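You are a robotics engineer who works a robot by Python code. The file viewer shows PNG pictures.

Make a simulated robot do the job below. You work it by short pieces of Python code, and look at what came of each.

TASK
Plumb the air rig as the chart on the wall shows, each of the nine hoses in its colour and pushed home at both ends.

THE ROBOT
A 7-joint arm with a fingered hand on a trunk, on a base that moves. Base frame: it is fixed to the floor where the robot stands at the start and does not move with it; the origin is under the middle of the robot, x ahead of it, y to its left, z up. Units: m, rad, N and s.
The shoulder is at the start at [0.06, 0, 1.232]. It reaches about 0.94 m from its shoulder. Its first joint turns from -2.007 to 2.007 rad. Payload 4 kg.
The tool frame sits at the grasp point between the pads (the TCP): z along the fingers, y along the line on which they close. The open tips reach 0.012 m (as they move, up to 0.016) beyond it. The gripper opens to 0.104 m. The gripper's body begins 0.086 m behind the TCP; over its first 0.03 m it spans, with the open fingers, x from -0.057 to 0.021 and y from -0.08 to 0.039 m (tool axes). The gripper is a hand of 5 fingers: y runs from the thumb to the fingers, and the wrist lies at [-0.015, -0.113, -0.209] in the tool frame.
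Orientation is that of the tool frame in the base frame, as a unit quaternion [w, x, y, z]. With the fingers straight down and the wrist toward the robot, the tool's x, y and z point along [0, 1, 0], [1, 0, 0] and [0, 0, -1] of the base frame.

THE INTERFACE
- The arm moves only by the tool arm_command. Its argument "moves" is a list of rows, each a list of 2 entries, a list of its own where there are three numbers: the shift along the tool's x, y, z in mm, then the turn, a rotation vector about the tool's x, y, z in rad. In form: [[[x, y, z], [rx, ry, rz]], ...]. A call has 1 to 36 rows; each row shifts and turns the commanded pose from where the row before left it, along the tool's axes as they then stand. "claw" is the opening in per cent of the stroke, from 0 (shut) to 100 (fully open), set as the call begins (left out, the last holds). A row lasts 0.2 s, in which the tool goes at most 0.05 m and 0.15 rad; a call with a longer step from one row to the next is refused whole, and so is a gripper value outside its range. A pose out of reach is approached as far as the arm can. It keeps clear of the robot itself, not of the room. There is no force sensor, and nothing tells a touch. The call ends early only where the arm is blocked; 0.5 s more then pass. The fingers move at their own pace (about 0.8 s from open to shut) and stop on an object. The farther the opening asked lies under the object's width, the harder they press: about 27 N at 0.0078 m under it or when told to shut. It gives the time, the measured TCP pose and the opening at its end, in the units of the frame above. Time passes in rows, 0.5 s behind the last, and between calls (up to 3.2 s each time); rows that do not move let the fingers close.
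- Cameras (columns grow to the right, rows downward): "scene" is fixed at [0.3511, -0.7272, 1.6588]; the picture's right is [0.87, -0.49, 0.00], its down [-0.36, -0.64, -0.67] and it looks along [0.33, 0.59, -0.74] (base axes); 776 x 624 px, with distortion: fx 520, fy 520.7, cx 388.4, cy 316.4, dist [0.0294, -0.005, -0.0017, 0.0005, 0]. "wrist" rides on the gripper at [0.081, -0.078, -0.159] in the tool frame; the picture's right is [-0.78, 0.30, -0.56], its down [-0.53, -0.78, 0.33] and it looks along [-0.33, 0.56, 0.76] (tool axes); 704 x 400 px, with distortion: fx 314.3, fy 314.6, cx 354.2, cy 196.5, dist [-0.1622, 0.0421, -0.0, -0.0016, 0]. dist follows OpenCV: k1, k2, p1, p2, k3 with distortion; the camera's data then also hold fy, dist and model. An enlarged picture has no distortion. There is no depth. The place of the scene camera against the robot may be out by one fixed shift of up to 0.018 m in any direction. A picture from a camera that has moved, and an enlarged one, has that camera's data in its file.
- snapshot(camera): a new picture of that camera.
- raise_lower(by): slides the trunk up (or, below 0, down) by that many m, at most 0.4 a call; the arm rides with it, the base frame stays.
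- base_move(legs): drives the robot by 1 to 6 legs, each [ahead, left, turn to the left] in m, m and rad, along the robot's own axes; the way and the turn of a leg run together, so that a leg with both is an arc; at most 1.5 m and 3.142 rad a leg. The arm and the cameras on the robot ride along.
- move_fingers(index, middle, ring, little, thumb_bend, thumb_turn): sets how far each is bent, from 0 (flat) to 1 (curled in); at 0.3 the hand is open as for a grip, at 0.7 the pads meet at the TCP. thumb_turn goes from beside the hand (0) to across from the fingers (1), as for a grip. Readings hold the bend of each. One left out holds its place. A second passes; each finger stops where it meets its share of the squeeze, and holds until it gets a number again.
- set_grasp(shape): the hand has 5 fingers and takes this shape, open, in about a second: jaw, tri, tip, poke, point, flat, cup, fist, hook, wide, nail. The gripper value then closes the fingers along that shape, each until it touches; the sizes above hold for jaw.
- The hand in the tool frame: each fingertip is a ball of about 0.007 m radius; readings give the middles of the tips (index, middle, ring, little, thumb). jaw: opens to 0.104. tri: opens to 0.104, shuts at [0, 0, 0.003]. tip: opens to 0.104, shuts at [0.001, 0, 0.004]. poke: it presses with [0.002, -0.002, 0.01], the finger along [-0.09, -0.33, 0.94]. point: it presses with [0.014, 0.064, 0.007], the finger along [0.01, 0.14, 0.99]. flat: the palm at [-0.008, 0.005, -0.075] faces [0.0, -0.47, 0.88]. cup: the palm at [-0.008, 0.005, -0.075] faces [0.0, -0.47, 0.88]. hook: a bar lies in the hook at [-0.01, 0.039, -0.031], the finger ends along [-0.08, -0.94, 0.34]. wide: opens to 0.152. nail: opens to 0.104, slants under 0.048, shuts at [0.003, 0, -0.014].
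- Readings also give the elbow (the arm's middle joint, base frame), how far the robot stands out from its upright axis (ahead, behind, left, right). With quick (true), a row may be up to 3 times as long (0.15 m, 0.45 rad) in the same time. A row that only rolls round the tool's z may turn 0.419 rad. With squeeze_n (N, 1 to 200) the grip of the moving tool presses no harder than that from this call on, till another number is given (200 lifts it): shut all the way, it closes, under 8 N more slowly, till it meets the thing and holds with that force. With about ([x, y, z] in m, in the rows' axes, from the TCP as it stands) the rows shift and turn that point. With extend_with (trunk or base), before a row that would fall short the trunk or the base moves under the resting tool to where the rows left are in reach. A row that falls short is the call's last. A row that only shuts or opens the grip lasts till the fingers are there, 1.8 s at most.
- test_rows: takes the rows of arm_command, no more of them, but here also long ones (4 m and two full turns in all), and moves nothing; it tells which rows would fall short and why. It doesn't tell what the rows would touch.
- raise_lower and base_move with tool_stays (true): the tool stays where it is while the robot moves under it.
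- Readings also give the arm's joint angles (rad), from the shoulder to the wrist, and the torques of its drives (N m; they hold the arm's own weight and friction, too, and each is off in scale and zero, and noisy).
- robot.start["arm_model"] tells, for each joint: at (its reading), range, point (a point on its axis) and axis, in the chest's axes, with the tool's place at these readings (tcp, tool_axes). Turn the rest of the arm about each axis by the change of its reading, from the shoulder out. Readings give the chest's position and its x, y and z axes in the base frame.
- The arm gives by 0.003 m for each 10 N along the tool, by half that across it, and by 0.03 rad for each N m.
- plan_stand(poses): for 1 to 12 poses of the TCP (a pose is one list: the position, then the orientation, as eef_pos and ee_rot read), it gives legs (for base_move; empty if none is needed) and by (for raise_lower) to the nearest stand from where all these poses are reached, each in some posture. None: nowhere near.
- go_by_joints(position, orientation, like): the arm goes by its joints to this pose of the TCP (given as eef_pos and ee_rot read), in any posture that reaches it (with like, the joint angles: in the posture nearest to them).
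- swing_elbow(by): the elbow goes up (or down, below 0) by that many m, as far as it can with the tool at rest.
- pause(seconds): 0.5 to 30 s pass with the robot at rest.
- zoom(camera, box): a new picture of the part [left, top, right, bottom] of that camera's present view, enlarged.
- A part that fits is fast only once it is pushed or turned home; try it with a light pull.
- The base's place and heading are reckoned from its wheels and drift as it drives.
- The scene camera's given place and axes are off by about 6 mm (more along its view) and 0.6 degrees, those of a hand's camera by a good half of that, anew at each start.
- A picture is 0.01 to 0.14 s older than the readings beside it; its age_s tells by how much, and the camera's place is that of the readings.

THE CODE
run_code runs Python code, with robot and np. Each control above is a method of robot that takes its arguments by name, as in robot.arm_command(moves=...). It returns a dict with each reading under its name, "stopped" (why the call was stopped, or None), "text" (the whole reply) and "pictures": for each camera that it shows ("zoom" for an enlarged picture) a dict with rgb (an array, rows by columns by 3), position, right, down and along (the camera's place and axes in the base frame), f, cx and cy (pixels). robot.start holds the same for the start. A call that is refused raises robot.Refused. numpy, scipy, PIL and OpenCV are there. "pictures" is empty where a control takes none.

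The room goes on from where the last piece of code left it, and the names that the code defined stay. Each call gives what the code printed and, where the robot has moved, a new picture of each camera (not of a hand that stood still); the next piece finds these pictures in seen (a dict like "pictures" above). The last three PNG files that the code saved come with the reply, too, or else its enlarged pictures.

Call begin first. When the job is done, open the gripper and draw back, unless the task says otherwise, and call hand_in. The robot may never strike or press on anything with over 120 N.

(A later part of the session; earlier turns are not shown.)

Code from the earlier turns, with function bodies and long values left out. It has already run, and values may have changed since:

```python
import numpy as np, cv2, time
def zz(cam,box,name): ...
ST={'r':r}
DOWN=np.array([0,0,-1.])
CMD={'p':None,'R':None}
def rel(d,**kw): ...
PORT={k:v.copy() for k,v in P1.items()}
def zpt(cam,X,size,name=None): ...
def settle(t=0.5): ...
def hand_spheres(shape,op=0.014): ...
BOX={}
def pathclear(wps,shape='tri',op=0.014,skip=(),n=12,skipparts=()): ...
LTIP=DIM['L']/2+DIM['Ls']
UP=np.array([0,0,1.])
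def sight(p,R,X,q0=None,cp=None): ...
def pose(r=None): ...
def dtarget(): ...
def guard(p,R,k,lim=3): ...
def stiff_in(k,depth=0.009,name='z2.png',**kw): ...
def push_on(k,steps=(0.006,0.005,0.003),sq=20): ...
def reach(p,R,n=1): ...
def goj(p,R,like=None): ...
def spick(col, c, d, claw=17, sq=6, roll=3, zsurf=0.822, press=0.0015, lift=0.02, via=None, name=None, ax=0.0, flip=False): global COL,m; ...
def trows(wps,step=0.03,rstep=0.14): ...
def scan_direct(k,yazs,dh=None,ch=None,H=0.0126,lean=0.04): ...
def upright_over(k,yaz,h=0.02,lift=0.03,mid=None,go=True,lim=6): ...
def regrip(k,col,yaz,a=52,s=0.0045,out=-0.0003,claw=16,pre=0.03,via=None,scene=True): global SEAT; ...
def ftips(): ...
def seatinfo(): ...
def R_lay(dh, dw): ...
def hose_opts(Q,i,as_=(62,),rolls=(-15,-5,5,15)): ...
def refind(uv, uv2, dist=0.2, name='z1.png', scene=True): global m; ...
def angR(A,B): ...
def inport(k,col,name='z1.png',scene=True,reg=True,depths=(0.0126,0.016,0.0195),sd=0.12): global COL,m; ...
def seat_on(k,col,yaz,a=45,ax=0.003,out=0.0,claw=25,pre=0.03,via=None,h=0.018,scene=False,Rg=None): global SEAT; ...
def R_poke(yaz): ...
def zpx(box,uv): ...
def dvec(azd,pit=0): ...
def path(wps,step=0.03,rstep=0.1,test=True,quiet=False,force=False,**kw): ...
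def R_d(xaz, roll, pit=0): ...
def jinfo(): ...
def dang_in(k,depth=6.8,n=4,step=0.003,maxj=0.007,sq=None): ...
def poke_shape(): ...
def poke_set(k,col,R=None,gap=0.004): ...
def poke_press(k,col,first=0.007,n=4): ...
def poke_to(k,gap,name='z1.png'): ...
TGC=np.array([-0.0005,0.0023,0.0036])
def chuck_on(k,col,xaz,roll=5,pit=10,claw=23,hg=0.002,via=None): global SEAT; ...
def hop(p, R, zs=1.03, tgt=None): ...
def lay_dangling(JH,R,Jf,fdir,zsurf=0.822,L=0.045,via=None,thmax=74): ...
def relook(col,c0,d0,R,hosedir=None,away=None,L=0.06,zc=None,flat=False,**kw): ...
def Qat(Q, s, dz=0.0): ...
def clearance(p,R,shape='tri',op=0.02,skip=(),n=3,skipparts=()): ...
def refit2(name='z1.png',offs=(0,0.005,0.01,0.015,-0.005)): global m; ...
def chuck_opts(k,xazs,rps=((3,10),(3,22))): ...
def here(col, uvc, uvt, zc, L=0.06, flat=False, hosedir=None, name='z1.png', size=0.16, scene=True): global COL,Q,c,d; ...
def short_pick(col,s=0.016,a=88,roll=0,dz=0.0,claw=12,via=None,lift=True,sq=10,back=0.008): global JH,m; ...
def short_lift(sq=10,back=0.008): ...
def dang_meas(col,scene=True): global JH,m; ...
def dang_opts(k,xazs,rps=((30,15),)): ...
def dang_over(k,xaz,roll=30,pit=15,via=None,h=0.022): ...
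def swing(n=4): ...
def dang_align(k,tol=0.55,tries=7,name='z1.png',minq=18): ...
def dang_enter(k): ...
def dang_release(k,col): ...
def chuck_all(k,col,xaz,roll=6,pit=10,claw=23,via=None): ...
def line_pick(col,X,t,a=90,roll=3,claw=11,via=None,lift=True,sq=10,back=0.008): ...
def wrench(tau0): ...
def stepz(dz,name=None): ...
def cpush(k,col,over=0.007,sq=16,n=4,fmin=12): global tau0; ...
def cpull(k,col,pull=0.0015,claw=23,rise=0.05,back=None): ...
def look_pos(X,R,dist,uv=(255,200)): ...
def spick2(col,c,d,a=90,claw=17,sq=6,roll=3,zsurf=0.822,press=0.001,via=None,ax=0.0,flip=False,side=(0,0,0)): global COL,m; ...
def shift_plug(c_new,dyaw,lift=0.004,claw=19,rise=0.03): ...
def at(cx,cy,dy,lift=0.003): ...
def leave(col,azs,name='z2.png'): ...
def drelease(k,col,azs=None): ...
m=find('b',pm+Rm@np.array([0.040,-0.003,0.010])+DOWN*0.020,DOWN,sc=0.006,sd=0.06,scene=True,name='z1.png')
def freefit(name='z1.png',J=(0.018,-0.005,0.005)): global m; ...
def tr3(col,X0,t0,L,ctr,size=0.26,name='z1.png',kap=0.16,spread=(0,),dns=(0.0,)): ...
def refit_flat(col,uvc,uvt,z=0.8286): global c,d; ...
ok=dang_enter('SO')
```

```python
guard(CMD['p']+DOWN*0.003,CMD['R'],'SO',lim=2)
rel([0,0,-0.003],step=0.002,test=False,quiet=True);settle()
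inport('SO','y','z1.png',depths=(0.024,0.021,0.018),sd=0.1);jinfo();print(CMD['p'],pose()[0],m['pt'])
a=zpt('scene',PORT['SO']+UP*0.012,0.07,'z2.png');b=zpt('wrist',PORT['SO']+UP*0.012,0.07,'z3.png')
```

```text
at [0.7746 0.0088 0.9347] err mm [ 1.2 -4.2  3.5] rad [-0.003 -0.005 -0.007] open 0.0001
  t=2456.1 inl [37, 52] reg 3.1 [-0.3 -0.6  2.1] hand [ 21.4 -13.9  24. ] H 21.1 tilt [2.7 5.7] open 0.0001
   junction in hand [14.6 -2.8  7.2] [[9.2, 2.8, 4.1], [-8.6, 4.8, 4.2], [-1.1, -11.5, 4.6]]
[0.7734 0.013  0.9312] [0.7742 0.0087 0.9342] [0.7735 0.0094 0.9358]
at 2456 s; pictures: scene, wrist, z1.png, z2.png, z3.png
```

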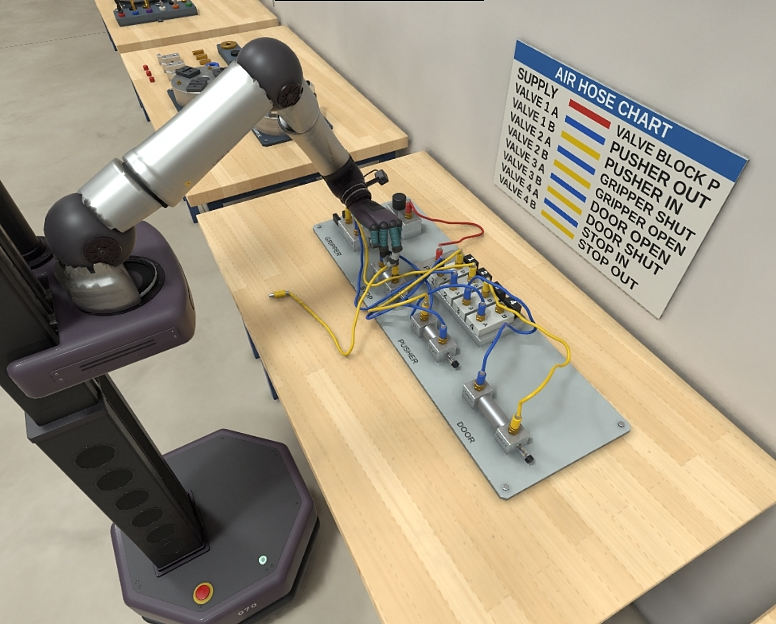

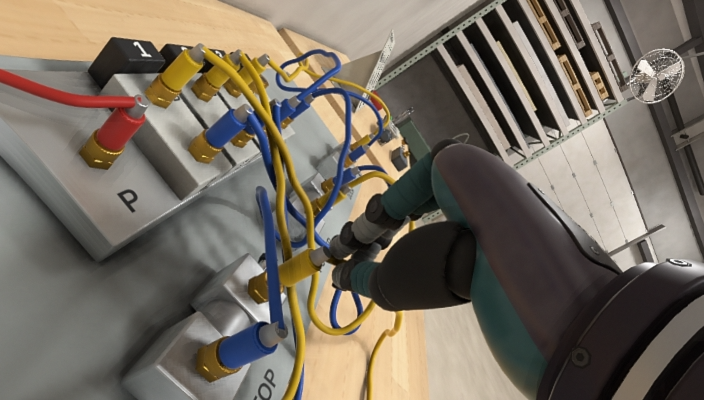

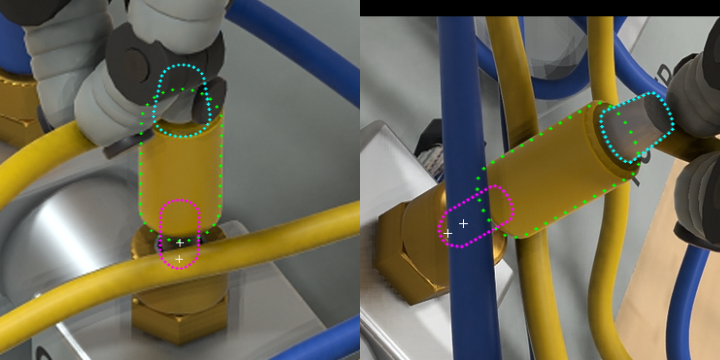

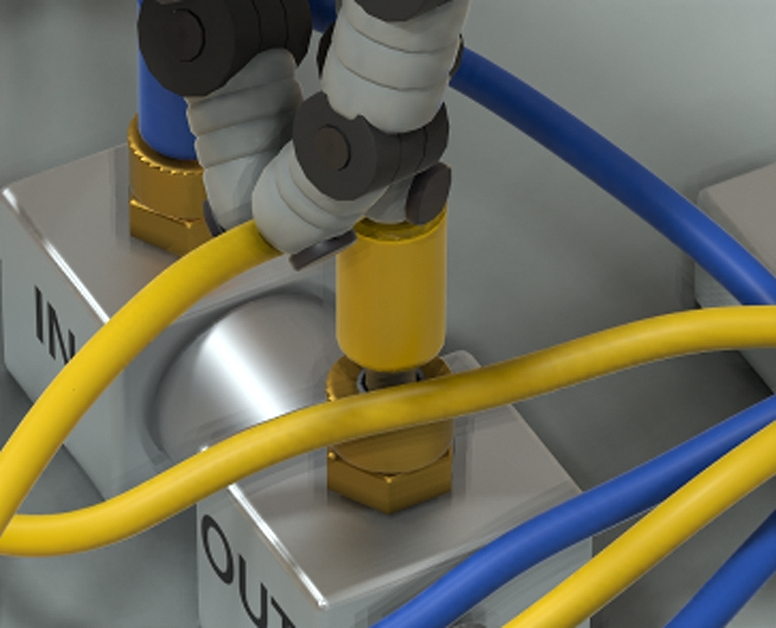

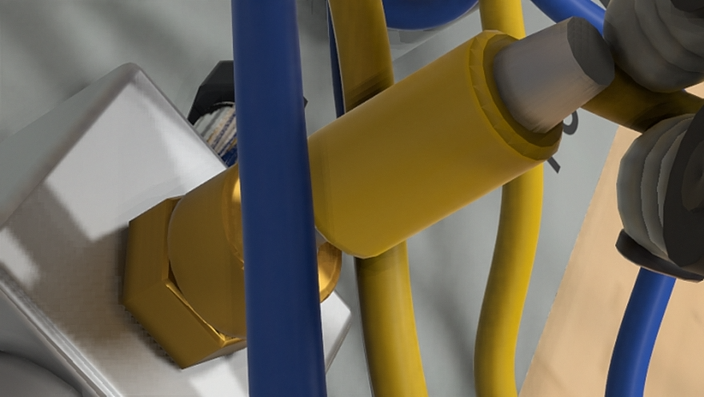

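```python
print(ST['r']['text'] if 'text' in ST['r'] else ST['r'])
print([ (j['range']) for j in robot.start['arm_model']['joints']] if 'joints' in robot.start['arm_model'] else robot.start['arm_model'])
print(clearance(pose()[0],pose()[1],op=0.002,n=4,skip=('SO',)))
```

```text
t: 2456.1
eef_pos: [0.7731, 0.0091, 0.9342]
ee_rot: [0.253, 0.954, 0.127, -0.1]
opening: 0.0001
shape: tri
bend: [0.68, 0.7, 1.0, 1.0, 0.7, 1.0]
fingertips: [[0.0092, 0.0028, 0.0041], [-0.0086, 0.0048, 0.0042], [-0.0246, -0.0042, -0.0661], [-0.0372, -0.0053, -0.0701], [-0.0011, -0.0115, 0.0046]]
joint angles: [-0.101, 1.129, 0.387, 1.461, 1.756, -1.6, -0.789]
joint torques: [0.05, -17.05, 1.01, -3.07, -0.15, -0.45, 0.0]
elbow: [0.5902, 0.0604, 1.3398]
trunk travel left (down, up): [-0.77, 0.22]
robot x, y, heading: [0.2114, 0.0262, -0.001]
stands out: [0.601, 0.276, 0.276, 0.276]
chest position: [0.2188, 0.0298, 1.1896]
chest axes: [[1.0, -0.0009, -0.0016], [0.0009, 1.0, -0.001], [0.0016, 0.001, 1.0]]
{'at': [1.64375, 0.44471, 0.73094, 2.05513, 0.59202, 0.45256, -1.51599], 'range': [[-1.95477, 1.95477], [-0.31416, 2.70526], [-2.56563, 2.56563], [0.03491, 2.6529], [-2.86234, 2.86234], [-2.00713, 2.00713], [-3.00197, 3.00197]], 'point': [[0.0595, 0.0005, -0.0999], [0.0594, 0.0006, 0.0001], [0.0561, -0.0444, 0.0949], [0.0483, -0.1494, 0.3162], [0.1111, -0.1984, 0.2374], [0.2446, -0.3024, 0.07], [0.2867, -0.3024, 0.0141]], 'axis': [[0.0005, -0.0005, -1.0], [0.9973, -0.0729, 0.0005], [-0.0318, -0.4286, 0.9029], [0.7864, 0.5469, 0.2872], [0.5607, -0.437, -0.7033], [0.7971, 0.0552, 0.6013], [0.6022, -0.0003, -0.7984]], 'slides': [False, False, False, False, False, False, False], 'tcp': [0.3581, -0.2874, -0.1392], 'tool_axes': [[-0.0001, 1.0, -0.0005], [1.0, 0.0001, 0.0005], [0.0005, -0.0005, -1.0]]}
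[(36.4, 'tpip', 'SItop'), (38.3, 'tdip', 'SItop'), (41.5, 'tdip', 'SIplug'), (44.8, 'tpip', 'SIplug')]
at 2456 s; pictures: none, as the robot has not moved
```

```python
rel([0.001,0.0025,0],step=0.002,test=False,quiet=True);settle()
inport('SO','y','z1.png',depths=(0.022,0.019),sd=0.1);jinfo();print(CMD['p'],pose()[0],m['pt'],LTIP)
a=zpt('scene',PORT['SO']+UP*0.012,0.07,'z2.png');b=zpt('wrist',PORT['SO']+UP*0.012,0.07,'z3.png')
```

```text
t=2457.4 inl [44, 49] reg 3.1 [-0.1 -0.2  0.7] hand [ 20.6 -13.6  25. ] H 18.6 tilt [0.3 0.9] open 0.0001
   junction in hand [15.  -3.7  7.1] [[9.2, 2.8, 4.1], [-8.6, 4.8, 4.2], [-1.1, -11.5, 4.6]]
[0.7744 0.0155 0.9312] [0.7755 0.013  0.9319] [0.7752 0.0123 0.9339] 0.025300000000000003
at 2457 s; pictures: scene, wrist, z1.png, z2.png, z3.png
```

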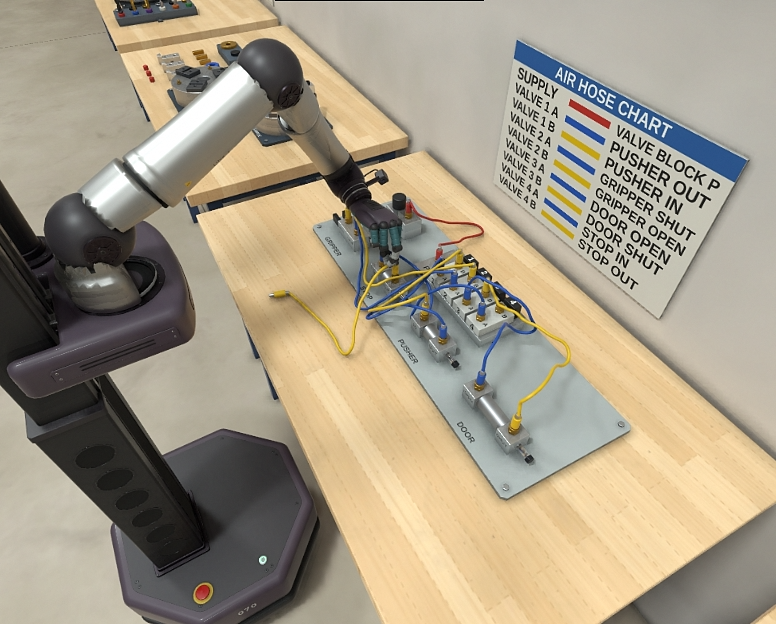

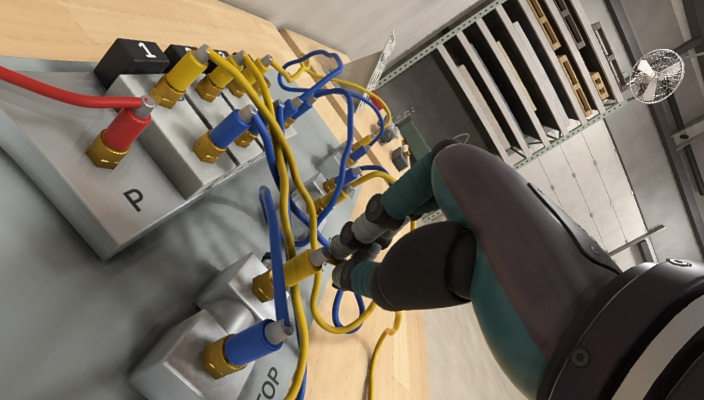

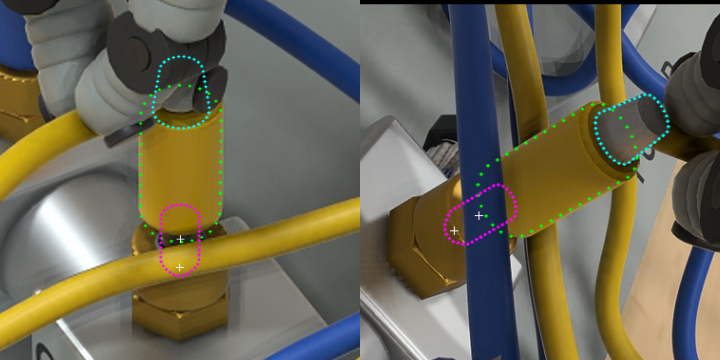

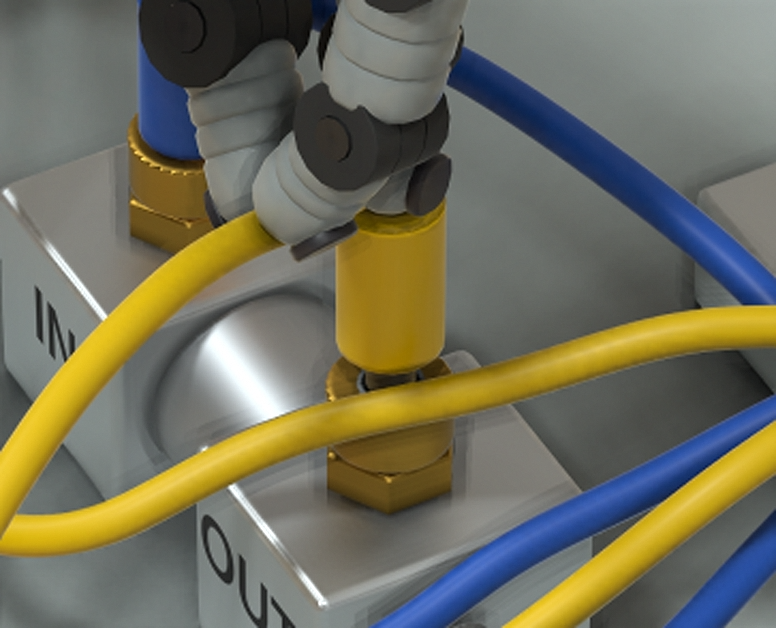

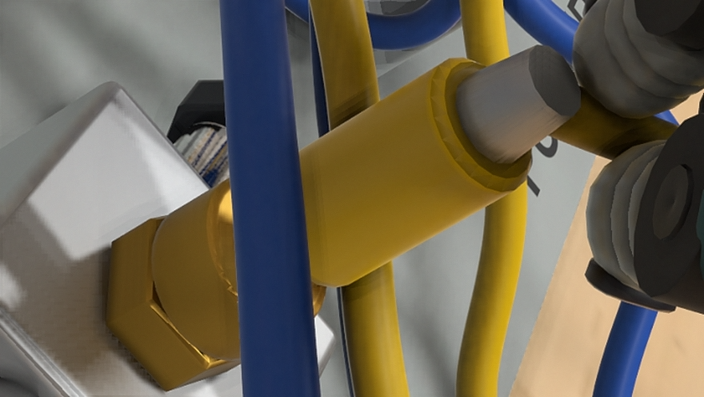

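```python
rel([0.0,0.001,-0.002],step=0.002,test=False,quiet=True);settle()
inport('SO','y','z1.png',depths=(0.019,0.016),sd=0.1);jinfo();print(CMD['p'],pose()[0],m['pt'])
a=zpt('scene',PORT['SO']+UP*0.012,0.07,'z2.png')
```

```text
at [0.7767 0.0139 0.9321] err mm [ 2.3 -2.6  2.9] rad [-0.003 -0.005 -0.007] open 0.0001
  t=2458.4 inl [34, 54] reg 3.1 [-2.   0.3  0.8] hand [ 20.6 -13.   23.3] H 18.0 tilt [-0.4 -1.2] open 0.0001
   junction in hand [15.5 -3.6  5. ] [[9.2, 2.8, 4.1], [-8.6, 4.8, 4.2], [-1.1, -11.5, 4.6]]
[0.7744 0.0165 0.9292] [0.7765 0.0137 0.9319] [0.775  0.0127 0.9315]
at 2458 s; pictures: scene, wrist, z1.png, z2.png
```

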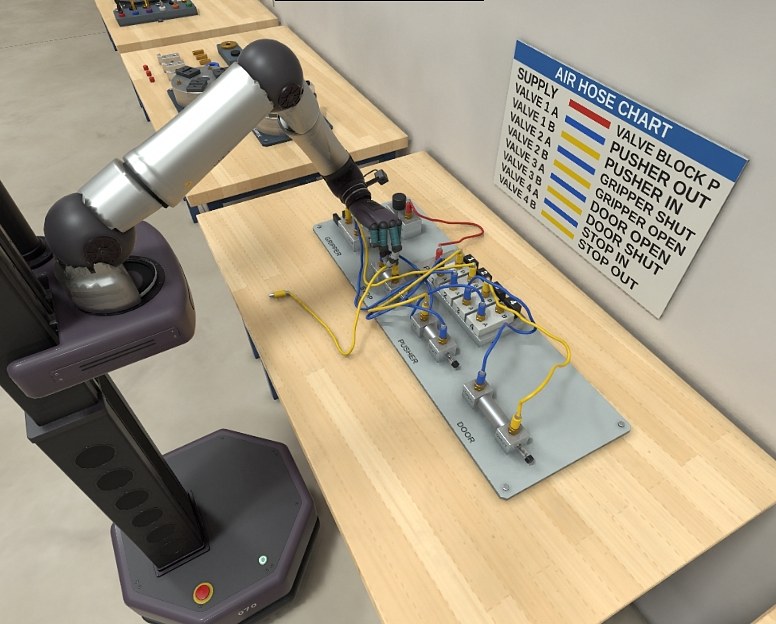

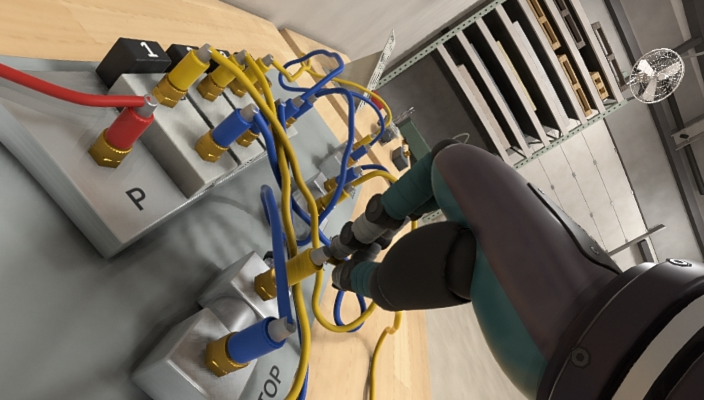

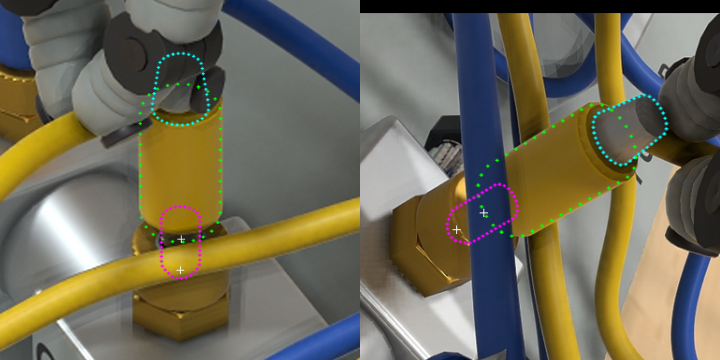

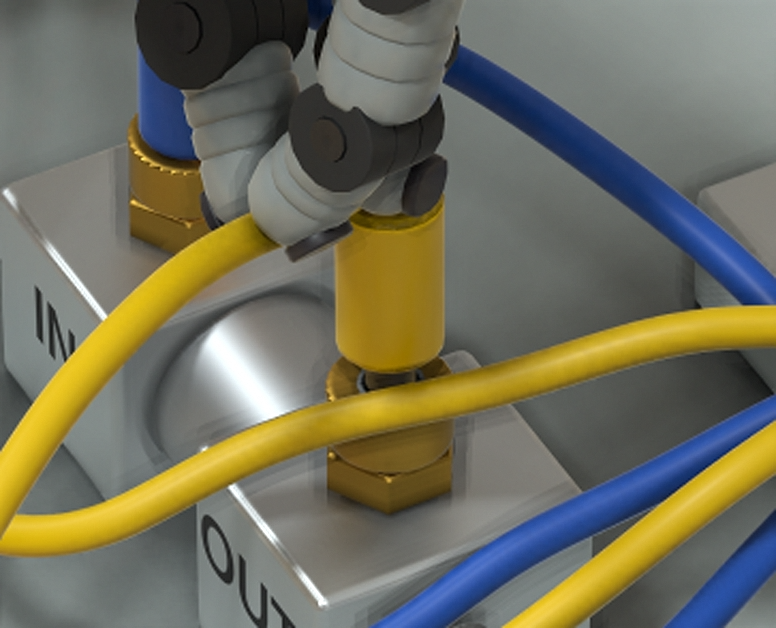

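```python
xa=drelease('SO','y');print(xa)
```

```text
at [0.7748 0.0125 0.9333] err mm [ 0.4 -4.   1.1] rad [-0.002 -0.006 -0.002] open 0.0001
  t=2462.5 inl [64, 75] reg 2.6 [ 0.4 -0.5  1.1] hand [ 28.3 -26.1  67.8] H 18.8 tilt [-2.4 -2.8] open 0.0189
  hose leaves toward az -157 pitch -33 score 0.91 -> xaz 40
40.49567219770313
at 2462 s; pictures: scene, wrist, z1.png, z2.png
```

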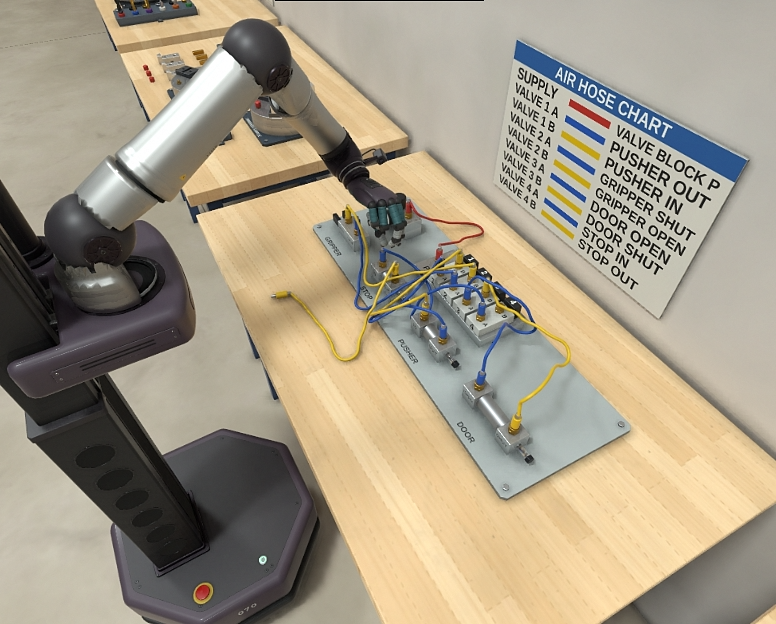

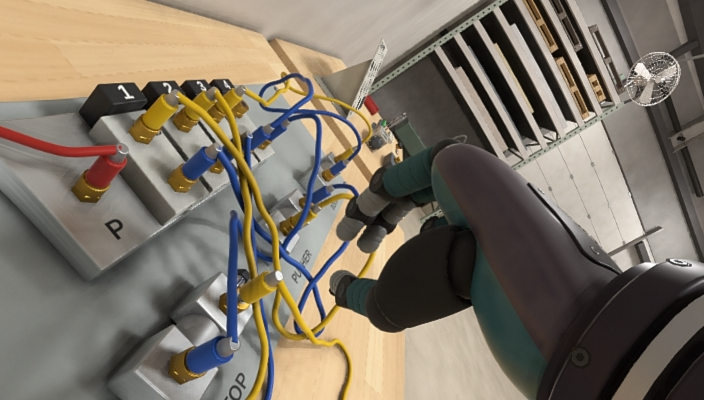

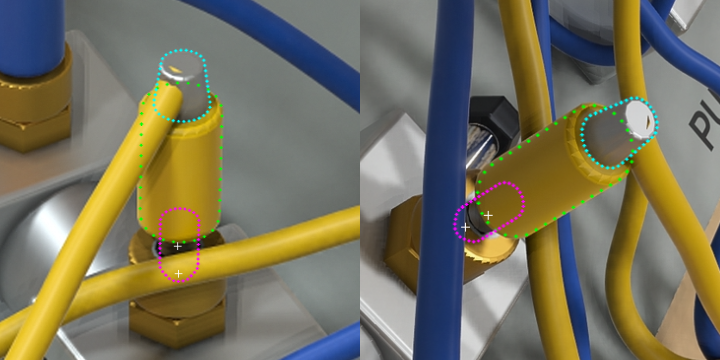

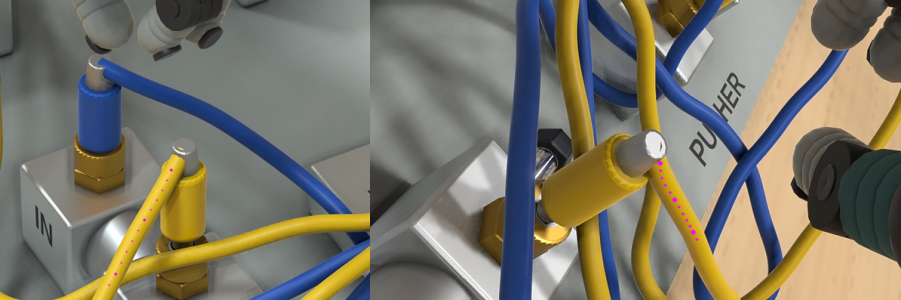

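```python
chuck_opts('SO',(30,40,50),rps=((6,10),(10,20)))
print(TGC)
```

```text
30 6 10 [(19.6, 'tdip', 'SIplug')] [(19.1, 'ttip', 'stop')] (0, 'mtip', 0.86)
30 10 20 [(16.1, 'tdip', 'SIplug')] [(11.8, 'tpip', 'SItop')] (2, 'mtip', 0.73)
40 6 10 [(23.6, 'tdip', 'SIplug')] [(19.1, 'ttip', 'stop')] (1, 'mtip', 0.93)
40 10 20 [(20.1, 'tdip', 'SIplug')] [(15.7, 'tpip', 'SItop')] (2, 'mtip', 0.83)
50 6 10 [(25.5, 'ttip', 'stop')] [(19.1, 'ttip', 'stop')] (2, 'mtip', 0.85)
50 10 20 [(24.1, 'ttip', 'stop')] [(18.1, 'ttip', 'stop')] (3, 'mtip', 0.93)
[-0.0005  0.0023  0.0036]
at 2462 s; pictures: none, as the robot has not moved
```

```python
msave=dict(m)
X0=PORT['SI']+UP*(0.0126+0.0205)
Qb,s_=tr3('b',X0,dvec(-60,0),0.11,PORT['SO']+UP*0.02,size=0.2,name='z1.png',spread=(-25,0,25),dns=(0,0.3))
print(np.round((Qb-PORT['SO'])*1000,0)[::2],s_.mean())
R=R_d(40,6,10);p=PORT['SO']+UP*0.020-R@TGC
for hn,(c_,r_) in hand_spheres('tri',0.024).items():
    X=p+R@np.array(c_)
    if X[2]<0.95: print(hn,np.round((X-PORT['SO'])*1000,0),r_,round((np.linalg.norm(Qb-X,axis=1).min()-r_-0.003)*1000,1))
```

```text
[[  5.  55.  32.]
 [  9.  50.  30.]
 [ 13.  43.  30.]
 [ 17.  37.  30.]
 [ 21.  30.  29.]
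 [ 25.  23.  29.]
 [ 28.  16.  28.]
 [ 31.   8.  26.]
 [ 34.   1.  25.]
 [ 37.  -6.  23.]
 [ 40. -13.  20.]
 [ 42. -21.  18.]
 [ 45. -28.  16.]
 [ 46. -35.  12.]
 [ 45. -40.   9.]] 0.907904975585942
itip [17. -7. 20.] 0.007 9.1
idip [ 29. -15.  31.] 0.0095 1.7
imid [ 34. -16.  43.] 0.008 11.7
ipip [ 39. -19.  55.] 0.01 22.0
rpip [ -4. -27.  64.] 0.01 48.3
rdip [-18.  -6.  65.] 0.0095 50.5
ttip [-14.  17.  18.] 0.0087 26.5
tdip [-17.  26.  38.] 0.011 21.1
mtip [  4. -18.  23.] 0.007 24.5
mdip [ 14. -26.  35.] 0.0095 19.5
mpip [ 23. -32.  61.] 0.01 34.3
at 2462 s; pictures: z1.png
```

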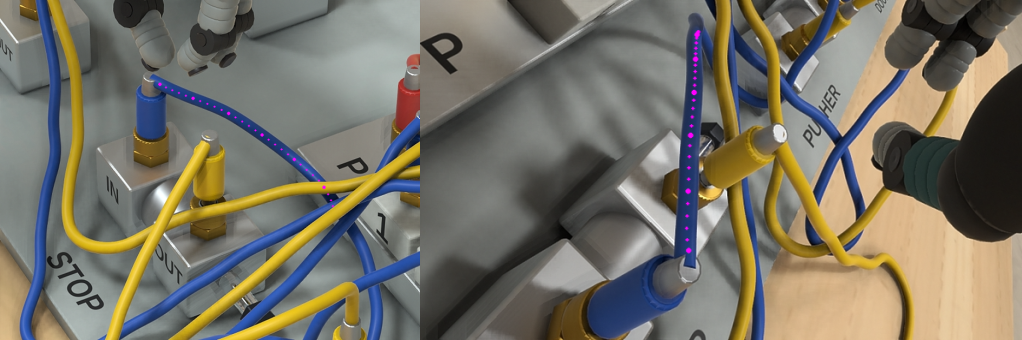

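```python
m=msave
ok=chuck_all('SO','y',38,6,10)
```

```text
clear [(22.6, 'tdip', 'SIplug')] [(20.0, 'ttip', 'stop')]
  t=2465.5 inl [42, 61] reg 2.9 [ 0.2  1.4 -1.8] hand [ 7.6  0.2 33.7] H 18.0 tilt [-2.4 -3.6] open 0.0239
   e [  2.4  -0.  -29.1]
   e(kin) [-1.7 -0.5  1.3]
   e(kin) [-0.4  0.3 -0.5]
  t=2468.9 inl [34, 76] reg 3.2 [ 0.3  0.1 -0.1] hand [1.8 0.3 7. ] H 17.6 tilt [-2.1 -2.4] open 0.0239
   e [-0.2  1.9 -1.9]
at [0.7876 0.0186 0.9075] err mm [ 1.5 -3.5  1.4] rad [-0.004 -0.005 -0.004] open 0.0239
  t=2470.0 inl [27, 79] reg 3.2 [-0.3  0.  -0. ] hand [0.7 2.4 5.4] H 18.3 tilt [-2.3 -3. ] open 0.0239
   e [ 0.2 -0.3  0. ]
   [[9.2, 10.9, 3.9], [-8.6, 10.7, 2.5], [-0.5, -10.0, 1.6]] 0.0085
at [0.7865 0.0176 0.8995] err mm [ 0.4 -4.5  6.2] rad [-0.008 -0.006 -0.004] open 0.0085
  t=2473.5 inl [24, 74] reg 2.9 [-0.8 -0.1  0.1] hand [0.2 2.7 4.2] H 12.2 tilt [-1.8 -1.7] open 0.0085
    give [ 0.4 -4.5  6.2] F [  0.6  -0.9 -10.6] [[9.2, 10.9, 3.9], [-8.6, 10.7, 2.5], [-0.1, -8.6, 2.6]]
at [0.786  0.0168 0.8988] err mm [ 0.7 -4.6  8. ] rad [-0.009 -0.008 -0.003] open 0.0088
  t=2474.6 inl [31, 75] reg 3.0 [-0.1  0.9 -1.1] hand [0.3 2.7 3.3] H 12.0 tilt [-0.5 -0.9] open 0.0088
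    give [ 0.5 -4.7  7.9] F [ -0.8  -1.  -14.5] [[9.2, 10.9, 3.9], [-8.6, 10.7, 2.5], [-1.2, -8.7, 1.6]]
pushed True
   pull: hand rose 2.1 mm, give 0.6 F [-4.3 -0.3  2.7]
  t=2476.0 inl [23, 32] reg 2.8 [ 0.2  0.8 -0.9] hand [0.2 3.7 3.4] H 12.4 tilt [ 0.7 -0.3] open 0.0084
at [0.7853 0.019  0.8987] err mm [ 0.  -2.4  8. ] rad [-0.01  -0.011 -0.003] open 0.0087
at [0.7859 0.0187 0.8988] err mm [ 0.6 -2.7  3.1] rad [-0.008 -0.006 -0.004] open 0.0087
at [0.7861 0.0169 0.9438] err mm [ 0.8 -4.5 -1.9] rad [-0.006 -0.005 -0.002] open 0.0235
  t=2481.1 inl [49, 78] reg 2.9 [ 0.3  0.9 -1. ] hand [ 8.7 -1.9 49. ] H 12.0 tilt [-0.3 -0.8] open 0.0235
{'DO': 'b', 'DS': 'y', 'PI': 'y', 'PO': 'b', '4A': 'b', '3B': 'y', '3A': 'b', 'P': 'r', 'SUP': 'r', 'SI': 'b', '1A': 'b', 'GO': 'y', 'GS': 'b', '2A': 'b', '2B': 'y', '1B': 'y', 'SO': 'y'}
at 2481 s; pictures: scene, wrist, z2.png, z1.png, z3.png
```

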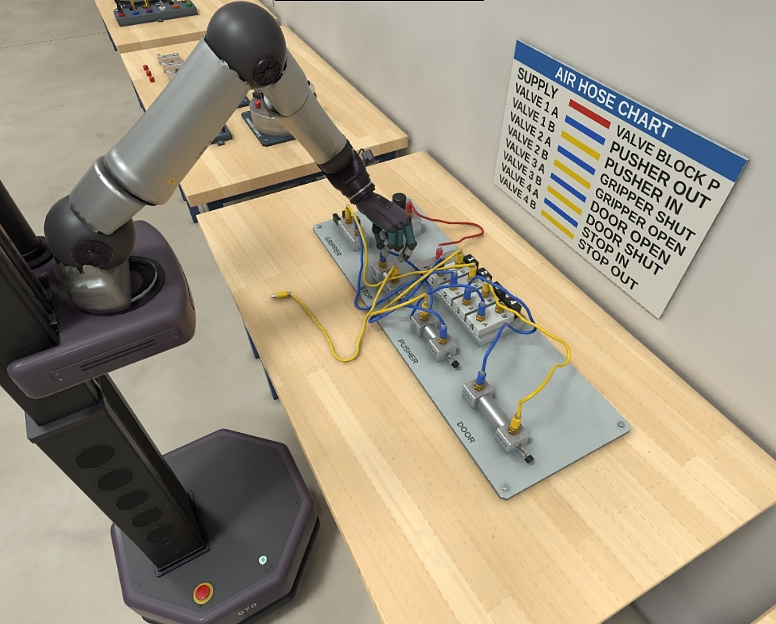

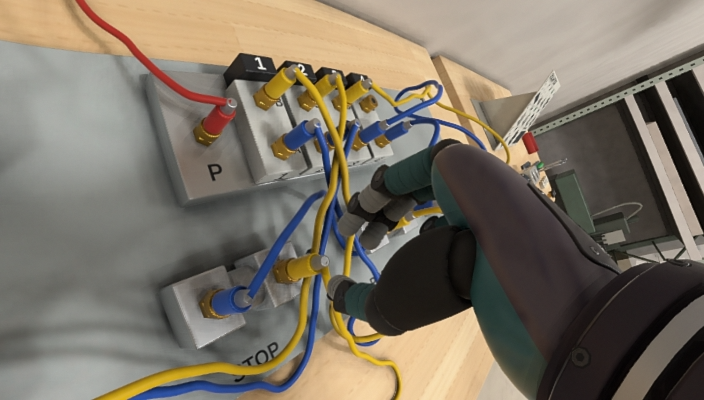

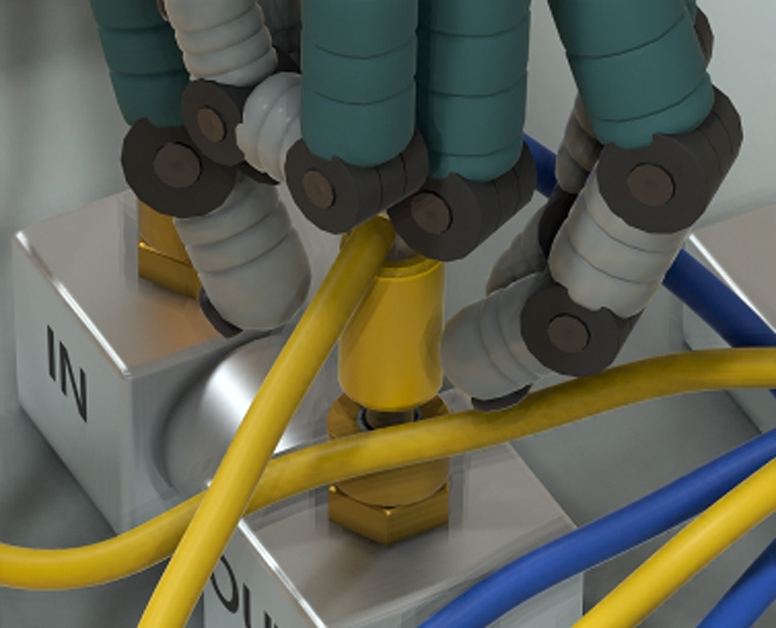

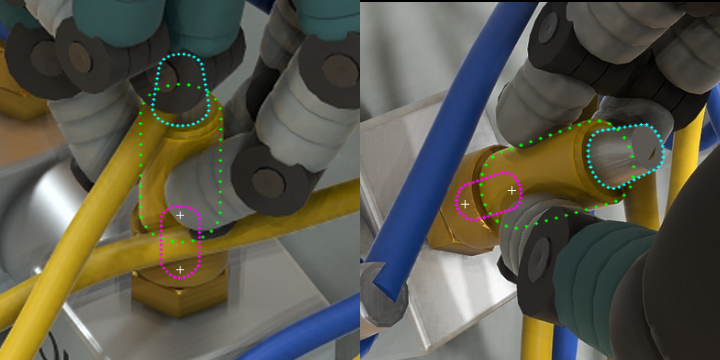

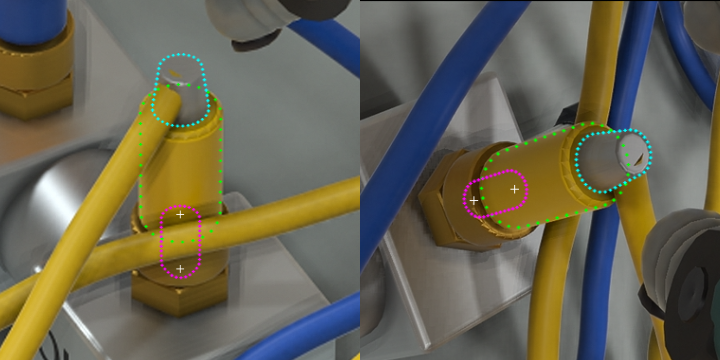

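```python
zz('scene',(255,260,415,390),'z1.png');zpt('scene',PORT['4B']+UP*0.02,0.22,'z2.png');zpt('wrist',PORT['4B']+UP*0.02,0.22,'z3.png')
```

```text
at 2481 s; pictures: z1.png, z2.png, z3.png
```

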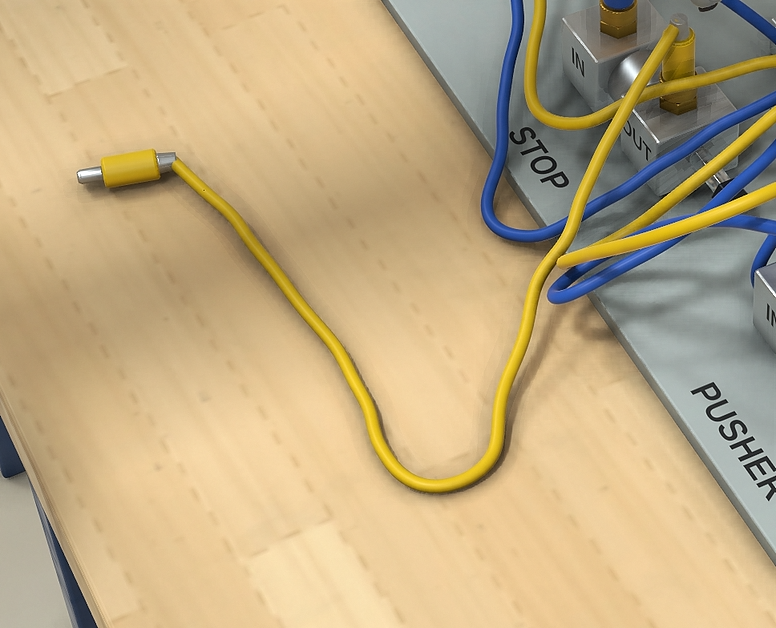

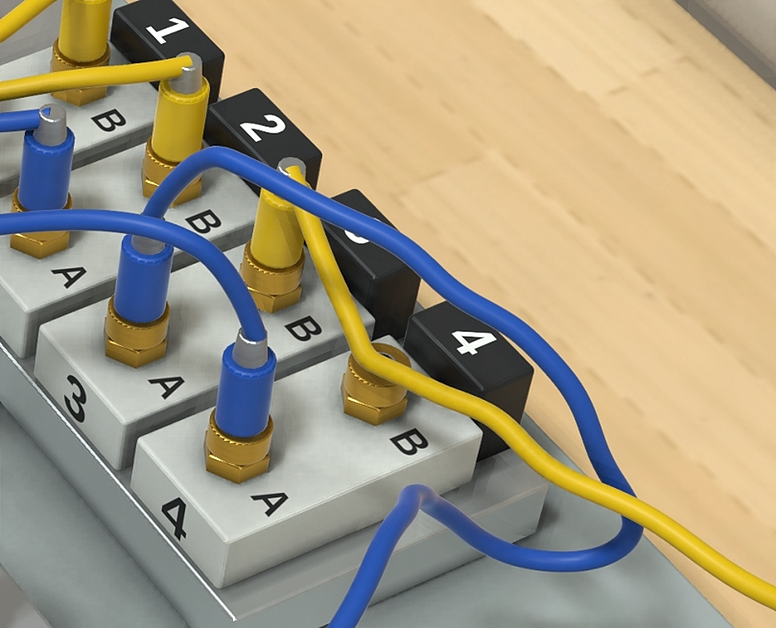

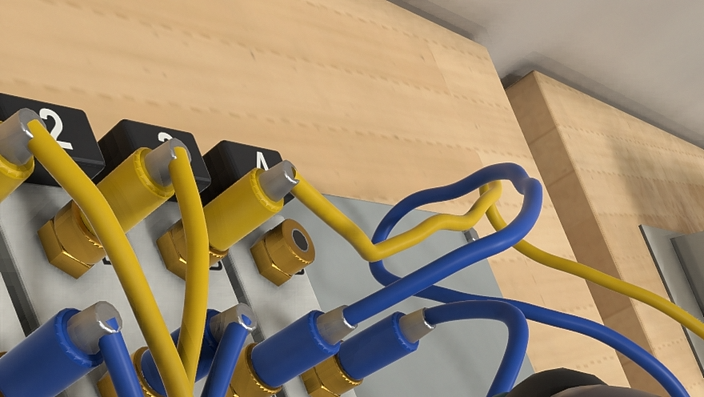

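```python
R=R_d(20,10,10);p=look_pos(PORT['4B']+UP*0.02,R,0.26,uv=(255,200));print(p)
wps=[(np.r_[CMD['p'][:2],1.02],None),(np.r_[p[:2],max(p[2],1.02)],R)];print(pathclear(wps))
path(wps,quiet=True);settle()
P=PORT['4B']
Qy,s_=tr3('y',PORT['3B']+UP*0.033,dvec(-105,0),0.16,P+UP*0.03,size=0.24,name='z1.png',spread=(-20,0,20),dns=(0,0.3));print(s_.mean());print(np.round((Qy-P)*1000,0)[::2])
Qb,s_=tr3('b',PORT['3A']+UP*0.033,np.array([0.1,-0.2,1.0]),0.2,P+UP*0.03,size=0.24,name='z2.png',spread=(-60,0,60),dns=(0,0.3),kap=0.25);print(s_.mean());print(np.round((Qb-P)*1000,0)[::2])
```

```text
[ 0.8667 -0.1372  1.0046]
[(24.7, 'itip', 'SOtop', 0.08), (62.1, 'ttip', '3Ahose', 1.0)]
0.7400602563260781
[[   1.   48.   32.]
 [  -1.   40.   28.]
 [  -3.   33.   25.]
 [  -5.   26.   24.]
 [  -8.   18.   23.]
 [ -10.   11.   21.]
 [ -12.    3.   20.]
 [ -14.   -5.   19.]
 [ -15.  -12.   19.]
 [ -14.  -20.   21.]
 [ -13.  -28.   23.]
 [ -11.  -35.   25.]
 [  -9.  -43.   27.]
 [  -7.  -51.   28.]
 [  -7.  -59.   29.]
 [  -7.  -67.   29.]
 [  -7.  -74.   29.]
 [  -5.  -82.   29.]
 [  -2.  -89.   30.]
 [   1.  -97.   31.]
 [   4. -104.   31.]]
0.8643129987731064
[[-46.  54.  37.]
 [-46.  51.  44.]
 [-46.  48.  52.]
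 [-46.  44.  59.]
 [-45.  40.  66.]
 [-45.  36.  72.]
 [-45.  29.  77.]
 [-43.  22.  79.]
 [-41.  14.  79.]
 [-38.   7.  79.]
 [-35.  -1.  79.]
 [-31.  -8.  78.]
 [-27. -14.  77.]
 [-24. -22.  75.]
 [-21. -29.  73.]
 [-18. -35.  70.]
 [-14. -42.  67.]
 [-10. -48.  64.]
 [ -6. -54.  61.]
 [ -3. -60.  57.]
 [  0. -66.  52.]
 [  2. -71.  47.]
 [  2. -77.  41.]
 [  2. -83.  36.]
 [  2. -89.  31.]
 [  1. -96.  25.]]
at 2485 s; pictures: scene, wrist, z1.png, z2.png
```

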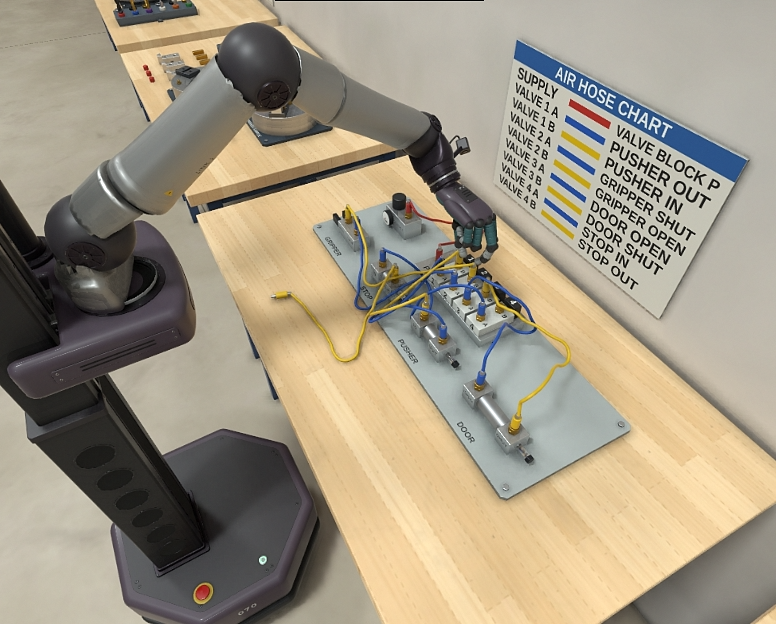

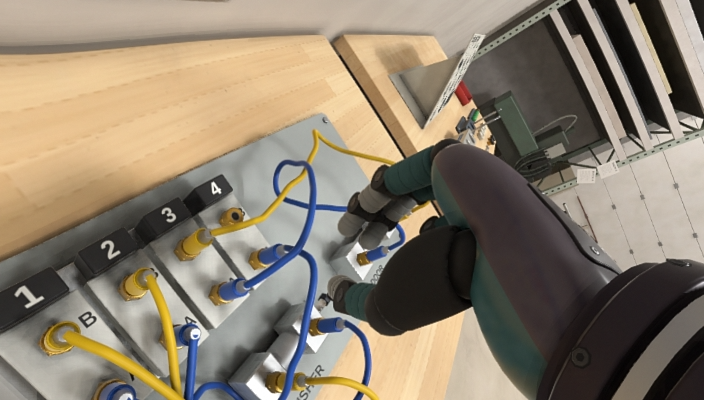

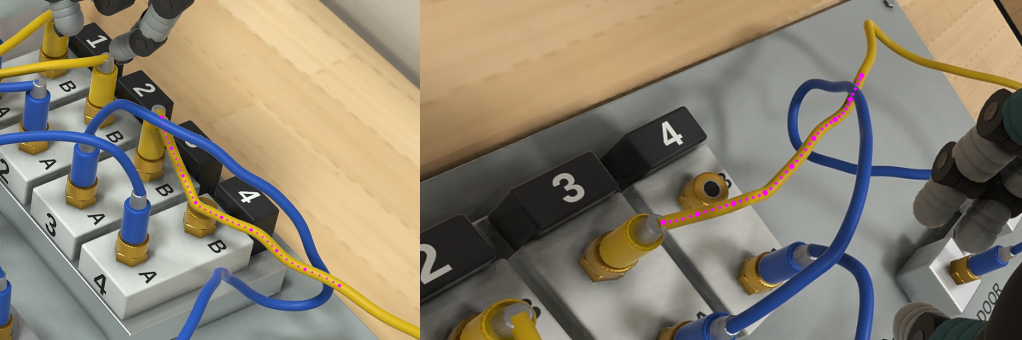

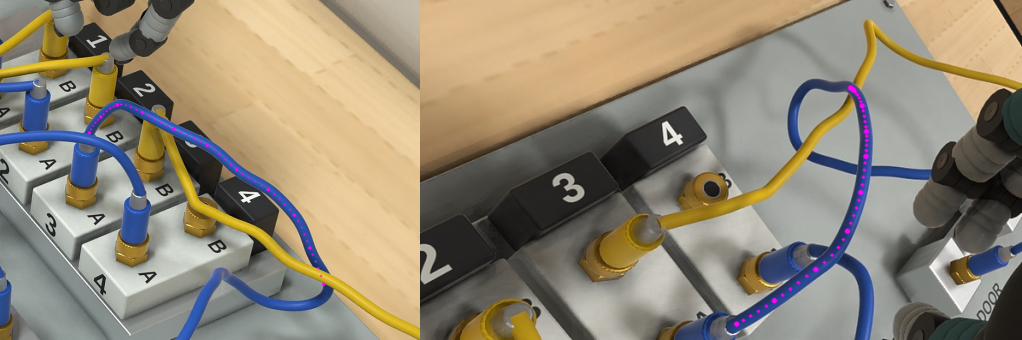

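```python
JH=np.array([0.0185,-0.0045,0.0075]);P=PORT['4B'];QY4=Qy.copy();QB4=Qb.copy()
def hoseclear(p,R,op,Qs,n=2):
    out=[]
    for hn,(c_,r_) in hand_spheres('tri',op).items():
        X=p+R@np.array(c_)
        for nm,Qq in Qs.items(): out.append((round((np.linalg.norm(Qq-X,axis=1).min()-r_-0.003)*1000,1),hn,nm))
    out.sort();return out[:n]
for roll,pit in ((30,15),(15,15)):
  for xaz in (-60,-40,-20,0,20,40,60,80,100,120,150,180):
    R=R_d(xaz,roll,pit);p=P+UP*(0.002+0.0453)-R@JH
    worst=min((hoseclear(p+UP*dz,R,0.003,{'y':QY4,'b':QB4},1)[0] for dz in np.arange(-0.01,0.06,0.005)))
    print(roll,xaz,clearance(p-UP*0.012,R,op=0.003,n=1,skip=('4B',)),worst,sight(p,R,P+UP*0.005),sight(p,R,P+UP*0.035))
```

```text
30 -60 [(20.1, 'wrist', 'wall')] (np.float64(-0.2), 'mdip', 'b') (28, 'itip', None) (8, 'idip', None)
30 -40 [(17.9, 'tdip', '3Btop')] (np.float64(-5.0), 'mdip', 'b') (25, 'itip', None) (5, 'itip', None)
30 -20 [(17.6, 'mtip', '4Atop')] (np.float64(-7.4), 'mdip', 'b') (24, 'itip', None) (3, 'itip', None)
30 0 [(19.0, 'ttip', '4Atop')] (np.float64(-6.9), 'mdip', 'b') (20, 'mtip', 0.49) (2, 'itip', 0.49)
30 20 [(14.4, 'tpip', '3Ahose')] (np.float64(-3.5), 'mtip', 'b') (17, 'mtip', 0.8) (-4, 'mtip', 0.8)
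30 40 [(13.1, 'tpip', '3Ahose')] (np.float64(-10.1), 'tpip', 'b') (15, 'ttip', 1.06) (-1, 'ttip', 1.06)
30 60 [(14.8, 'tdip', '4Atop')] (np.float64(-10.6), 'tpip', 'b') (13, 'ttip', 1.09) (-7, 'ttip', 1.09)
30 80 [(17.6, 'tdip', '4Atop')] (np.float64(-10.6), 'tdip', 'b') (14, 'ttip', 1.07) (-3, 'ttip', 1.07)
30 100 [(24.2, 'tdip', '4Atop')] (np.float64(-9.8), 'tdip', 'b') (14, 'tdip', 0.9) (-6, 'tdip', 0.9)
30 120 [(32.5, 'tdip', '4Atop')] (np.float64(-5.6), 'tdip', 'b') (-13, 'ring', 0.76) (-24, 'ring', 0.76)
30 150 [(34.2, 'idip', '3Btop')] (np.float64(-2.8), 'tpip', 'b') (-29, 'fore', 0.51) (-13, 'fore', 0.51)
30 180 [(31.0, 'idip', '3Btop')] (np.float64(5.4), 'tpip', 'b') (31, 'cam', None) (17, 'ttip', None)
15 -60 [(21.5, 'mdip', '4Atop')] (np.float64(-8.7), 'imid', 'b') (21, 'idip', None) (3, 'idip', None)
15 -40 [(15.8, 'mtip', '4Atop')] (np.float64(-10.0), 'mdip', 'b') (19, 'idip', None) (-1, 'idip', None)
15 -20 [(15.0, 'mtip', '4Atop')] (np.float64(-10.1), 'mdip', 'b') (20, 'mdip', None) (-1, 'itip', None)
15 0 [(19.6, 'mtip', '4Atop')] (np.float64(-10.7), 'mdip', 'b') (16, 'mtip', 0.48) (-1, 'mdip', 0.48)
15 20 [(18.7, 'ttip', '4Atop')] (np.float64(-5.0), 'mtip', 'b') (14, 'mtip', 0.79) (-6, 'mtip', 0.79)
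15 40 [(20.9, 'ttip', '4Atop')] (np.float64(0.3), 'mtip', 'b') (16, 'ttip', 1.09) (-1, 'ttip', 1.09)
15 60 [(22.2, 'tdip', '4Atop')] (np.float64(-5.2), 'tpip', 'b') (15, 'ttip', 1.24) (-6, 'ttip', 1.24)
15 80 [(24.6, 'tdip', '4Atop')] (np.float64(-5.7), 'tdip', 'b') (16, 'ttip', 1.2) (-2, 'ttip', 1.2)
15 100 [(29.6, 'tdip', '4Atop')] (np.float64(-4.9), 'tdip', 'b') (20, 'ttip', 1.12) (1, 'tdip', 1.12)
15 120 [(36.0, 'tdip', '4Atop')] (np.float64(-1.2), 'tdip', 'b') (20, 'wrist', 1.01) (4, 'tdip', 1.01)
15 150 [(28.4, 'idip', '3Btop')] (np.float64(3.1), 'tpip', 'b') (-3, 'fore', 0.7) (-19, 'fore', 0.7)
15 180 [(22.8, 'idip', '3Btop')] (np.float64(13.4), 'tpip', 'b') (-4, 'cam', None) (-6, 'cam', None)
at 2485 s; pictures: none, as the robot has not moved
```

```python
P=PORT['4B'];R=R_d(10,5,0)
p0=P+np.array([0.013,-0.030,0.019]);p1=P+np.array([-0.022,-0.030,0.019])
for p in (p0,(p0+p1)/2,p1): print(clearance(p,R,op=0.003,n=3),hoseclear(p,R,0.003,{'y':QY4,'b':QB4},2))
for dz in (0.02,0.04,0.06): print(dz,hoseclear(p0+UP*dz,R,0.003,{'y':QY4,'b':QB4},2))
print(BOX)
```

```text
[(12.5, 'ttip', '4B'), (12.7, 'ttip', 'sol'), (20.7, 'itip', 'sol')] [(np.float64(-4.9), 'rpip', 'b'), (np.float64(-3.3), 'mpip', 'b')]
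[(11.2, 'ttip', '4B'), (22.4, 'ttip', 'valves'), (23.6, 'ttip', 'sol')] [(np.float64(-10.1), 'mdip', 'y'), (np.float64(-4.8), 'palm', 'b')]
[(10.6, 'tdip', '4Aplug'), (11.0, 'tdip', '4Atop'), (17.9, 'ttip', '4Aplug')] [(np.float64(-10.7), 'idip', 'y'), (np.float64(-8.2), 'ipip', 'b')]
0.02 [(np.float64(-3.9), 'rdip', 'b'), (np.float64(-0.1), 'ldip', 'b')]
0.04 [(np.float64(3.0), 'mdip', 'b'), (np.float64(9.0), 'mtip', 'b')]
0.06 [(np.float64(11.0), 'mtip', 'b'), (np.float64(17.7), 'mdip', 'b')]
{'table': (array([ 0.456, -0.68 ,  0.78 ]), array([1.18 , 0.57 , 0.822])), 'panel': (array([ 0.712, -0.478,  0.78 ]), array([1.002, 0.368, 0.83 ])), 'wall': (array([ 1.18, -2.  ,  0.  ]), array([1.4, 2. , 2. ])), 'vbase': (array([ 0.857, -0.19 ,  0.78 ]), array([0.975 , 0.088 , 0.8525])), 'valves': (array([ 0.864, -0.172,  0.78 ]), array([0.952 , 0.027 , 0.8745])), 'sol': (array([ 0.952, -0.168,  0.78 ]), array([0.978, 0.023, 0.886])), 'reg': (array([0.902, 0.198, 0.78 ]), array([0.942 , 0.283 , 0.8786])), 'knob': (array([0.904, 0.243, 0.78 ]), array([0.94 , 0.28 , 0.918])), 'gauge': (array([0.885, 0.24 , 0.78 ]), array([0.902, 0.282, 0.882])), 'grip': (array([0.77 , 0.212, 0.78 ]), array([0.804, 0.335, 0.867])), 'stop': (array([0.769 , 0.0226, 0.78  ]), array([0.805 , 0.1187, 0.8665])), 'stoprod': (array([ 0.78  , -0.0194,  0.78  ]), array([0.794 , 0.0406, 0.856 ])), 'push': (array([ 0.769 , -0.1784,  0.78  ]), array([ 0.805 , -0.0704,  0.8665])), 'pushrod': (array([ 0.78  , -0.2204,  0.78  ]), array([ 0.794 , -0.1604,  0.856 ])), 'door': (array([ 0.769 , -0.4094,  0.78  ]), array([ 0.805 , -0.2694,  0.8665])), 'doorrod': (array([ 0.78  , -0.4514,  0.78  ]), array([ 0.794 , -0.3914,  0.856 ]))}
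at 2485 s; pictures: none, as the robot has not moved
```

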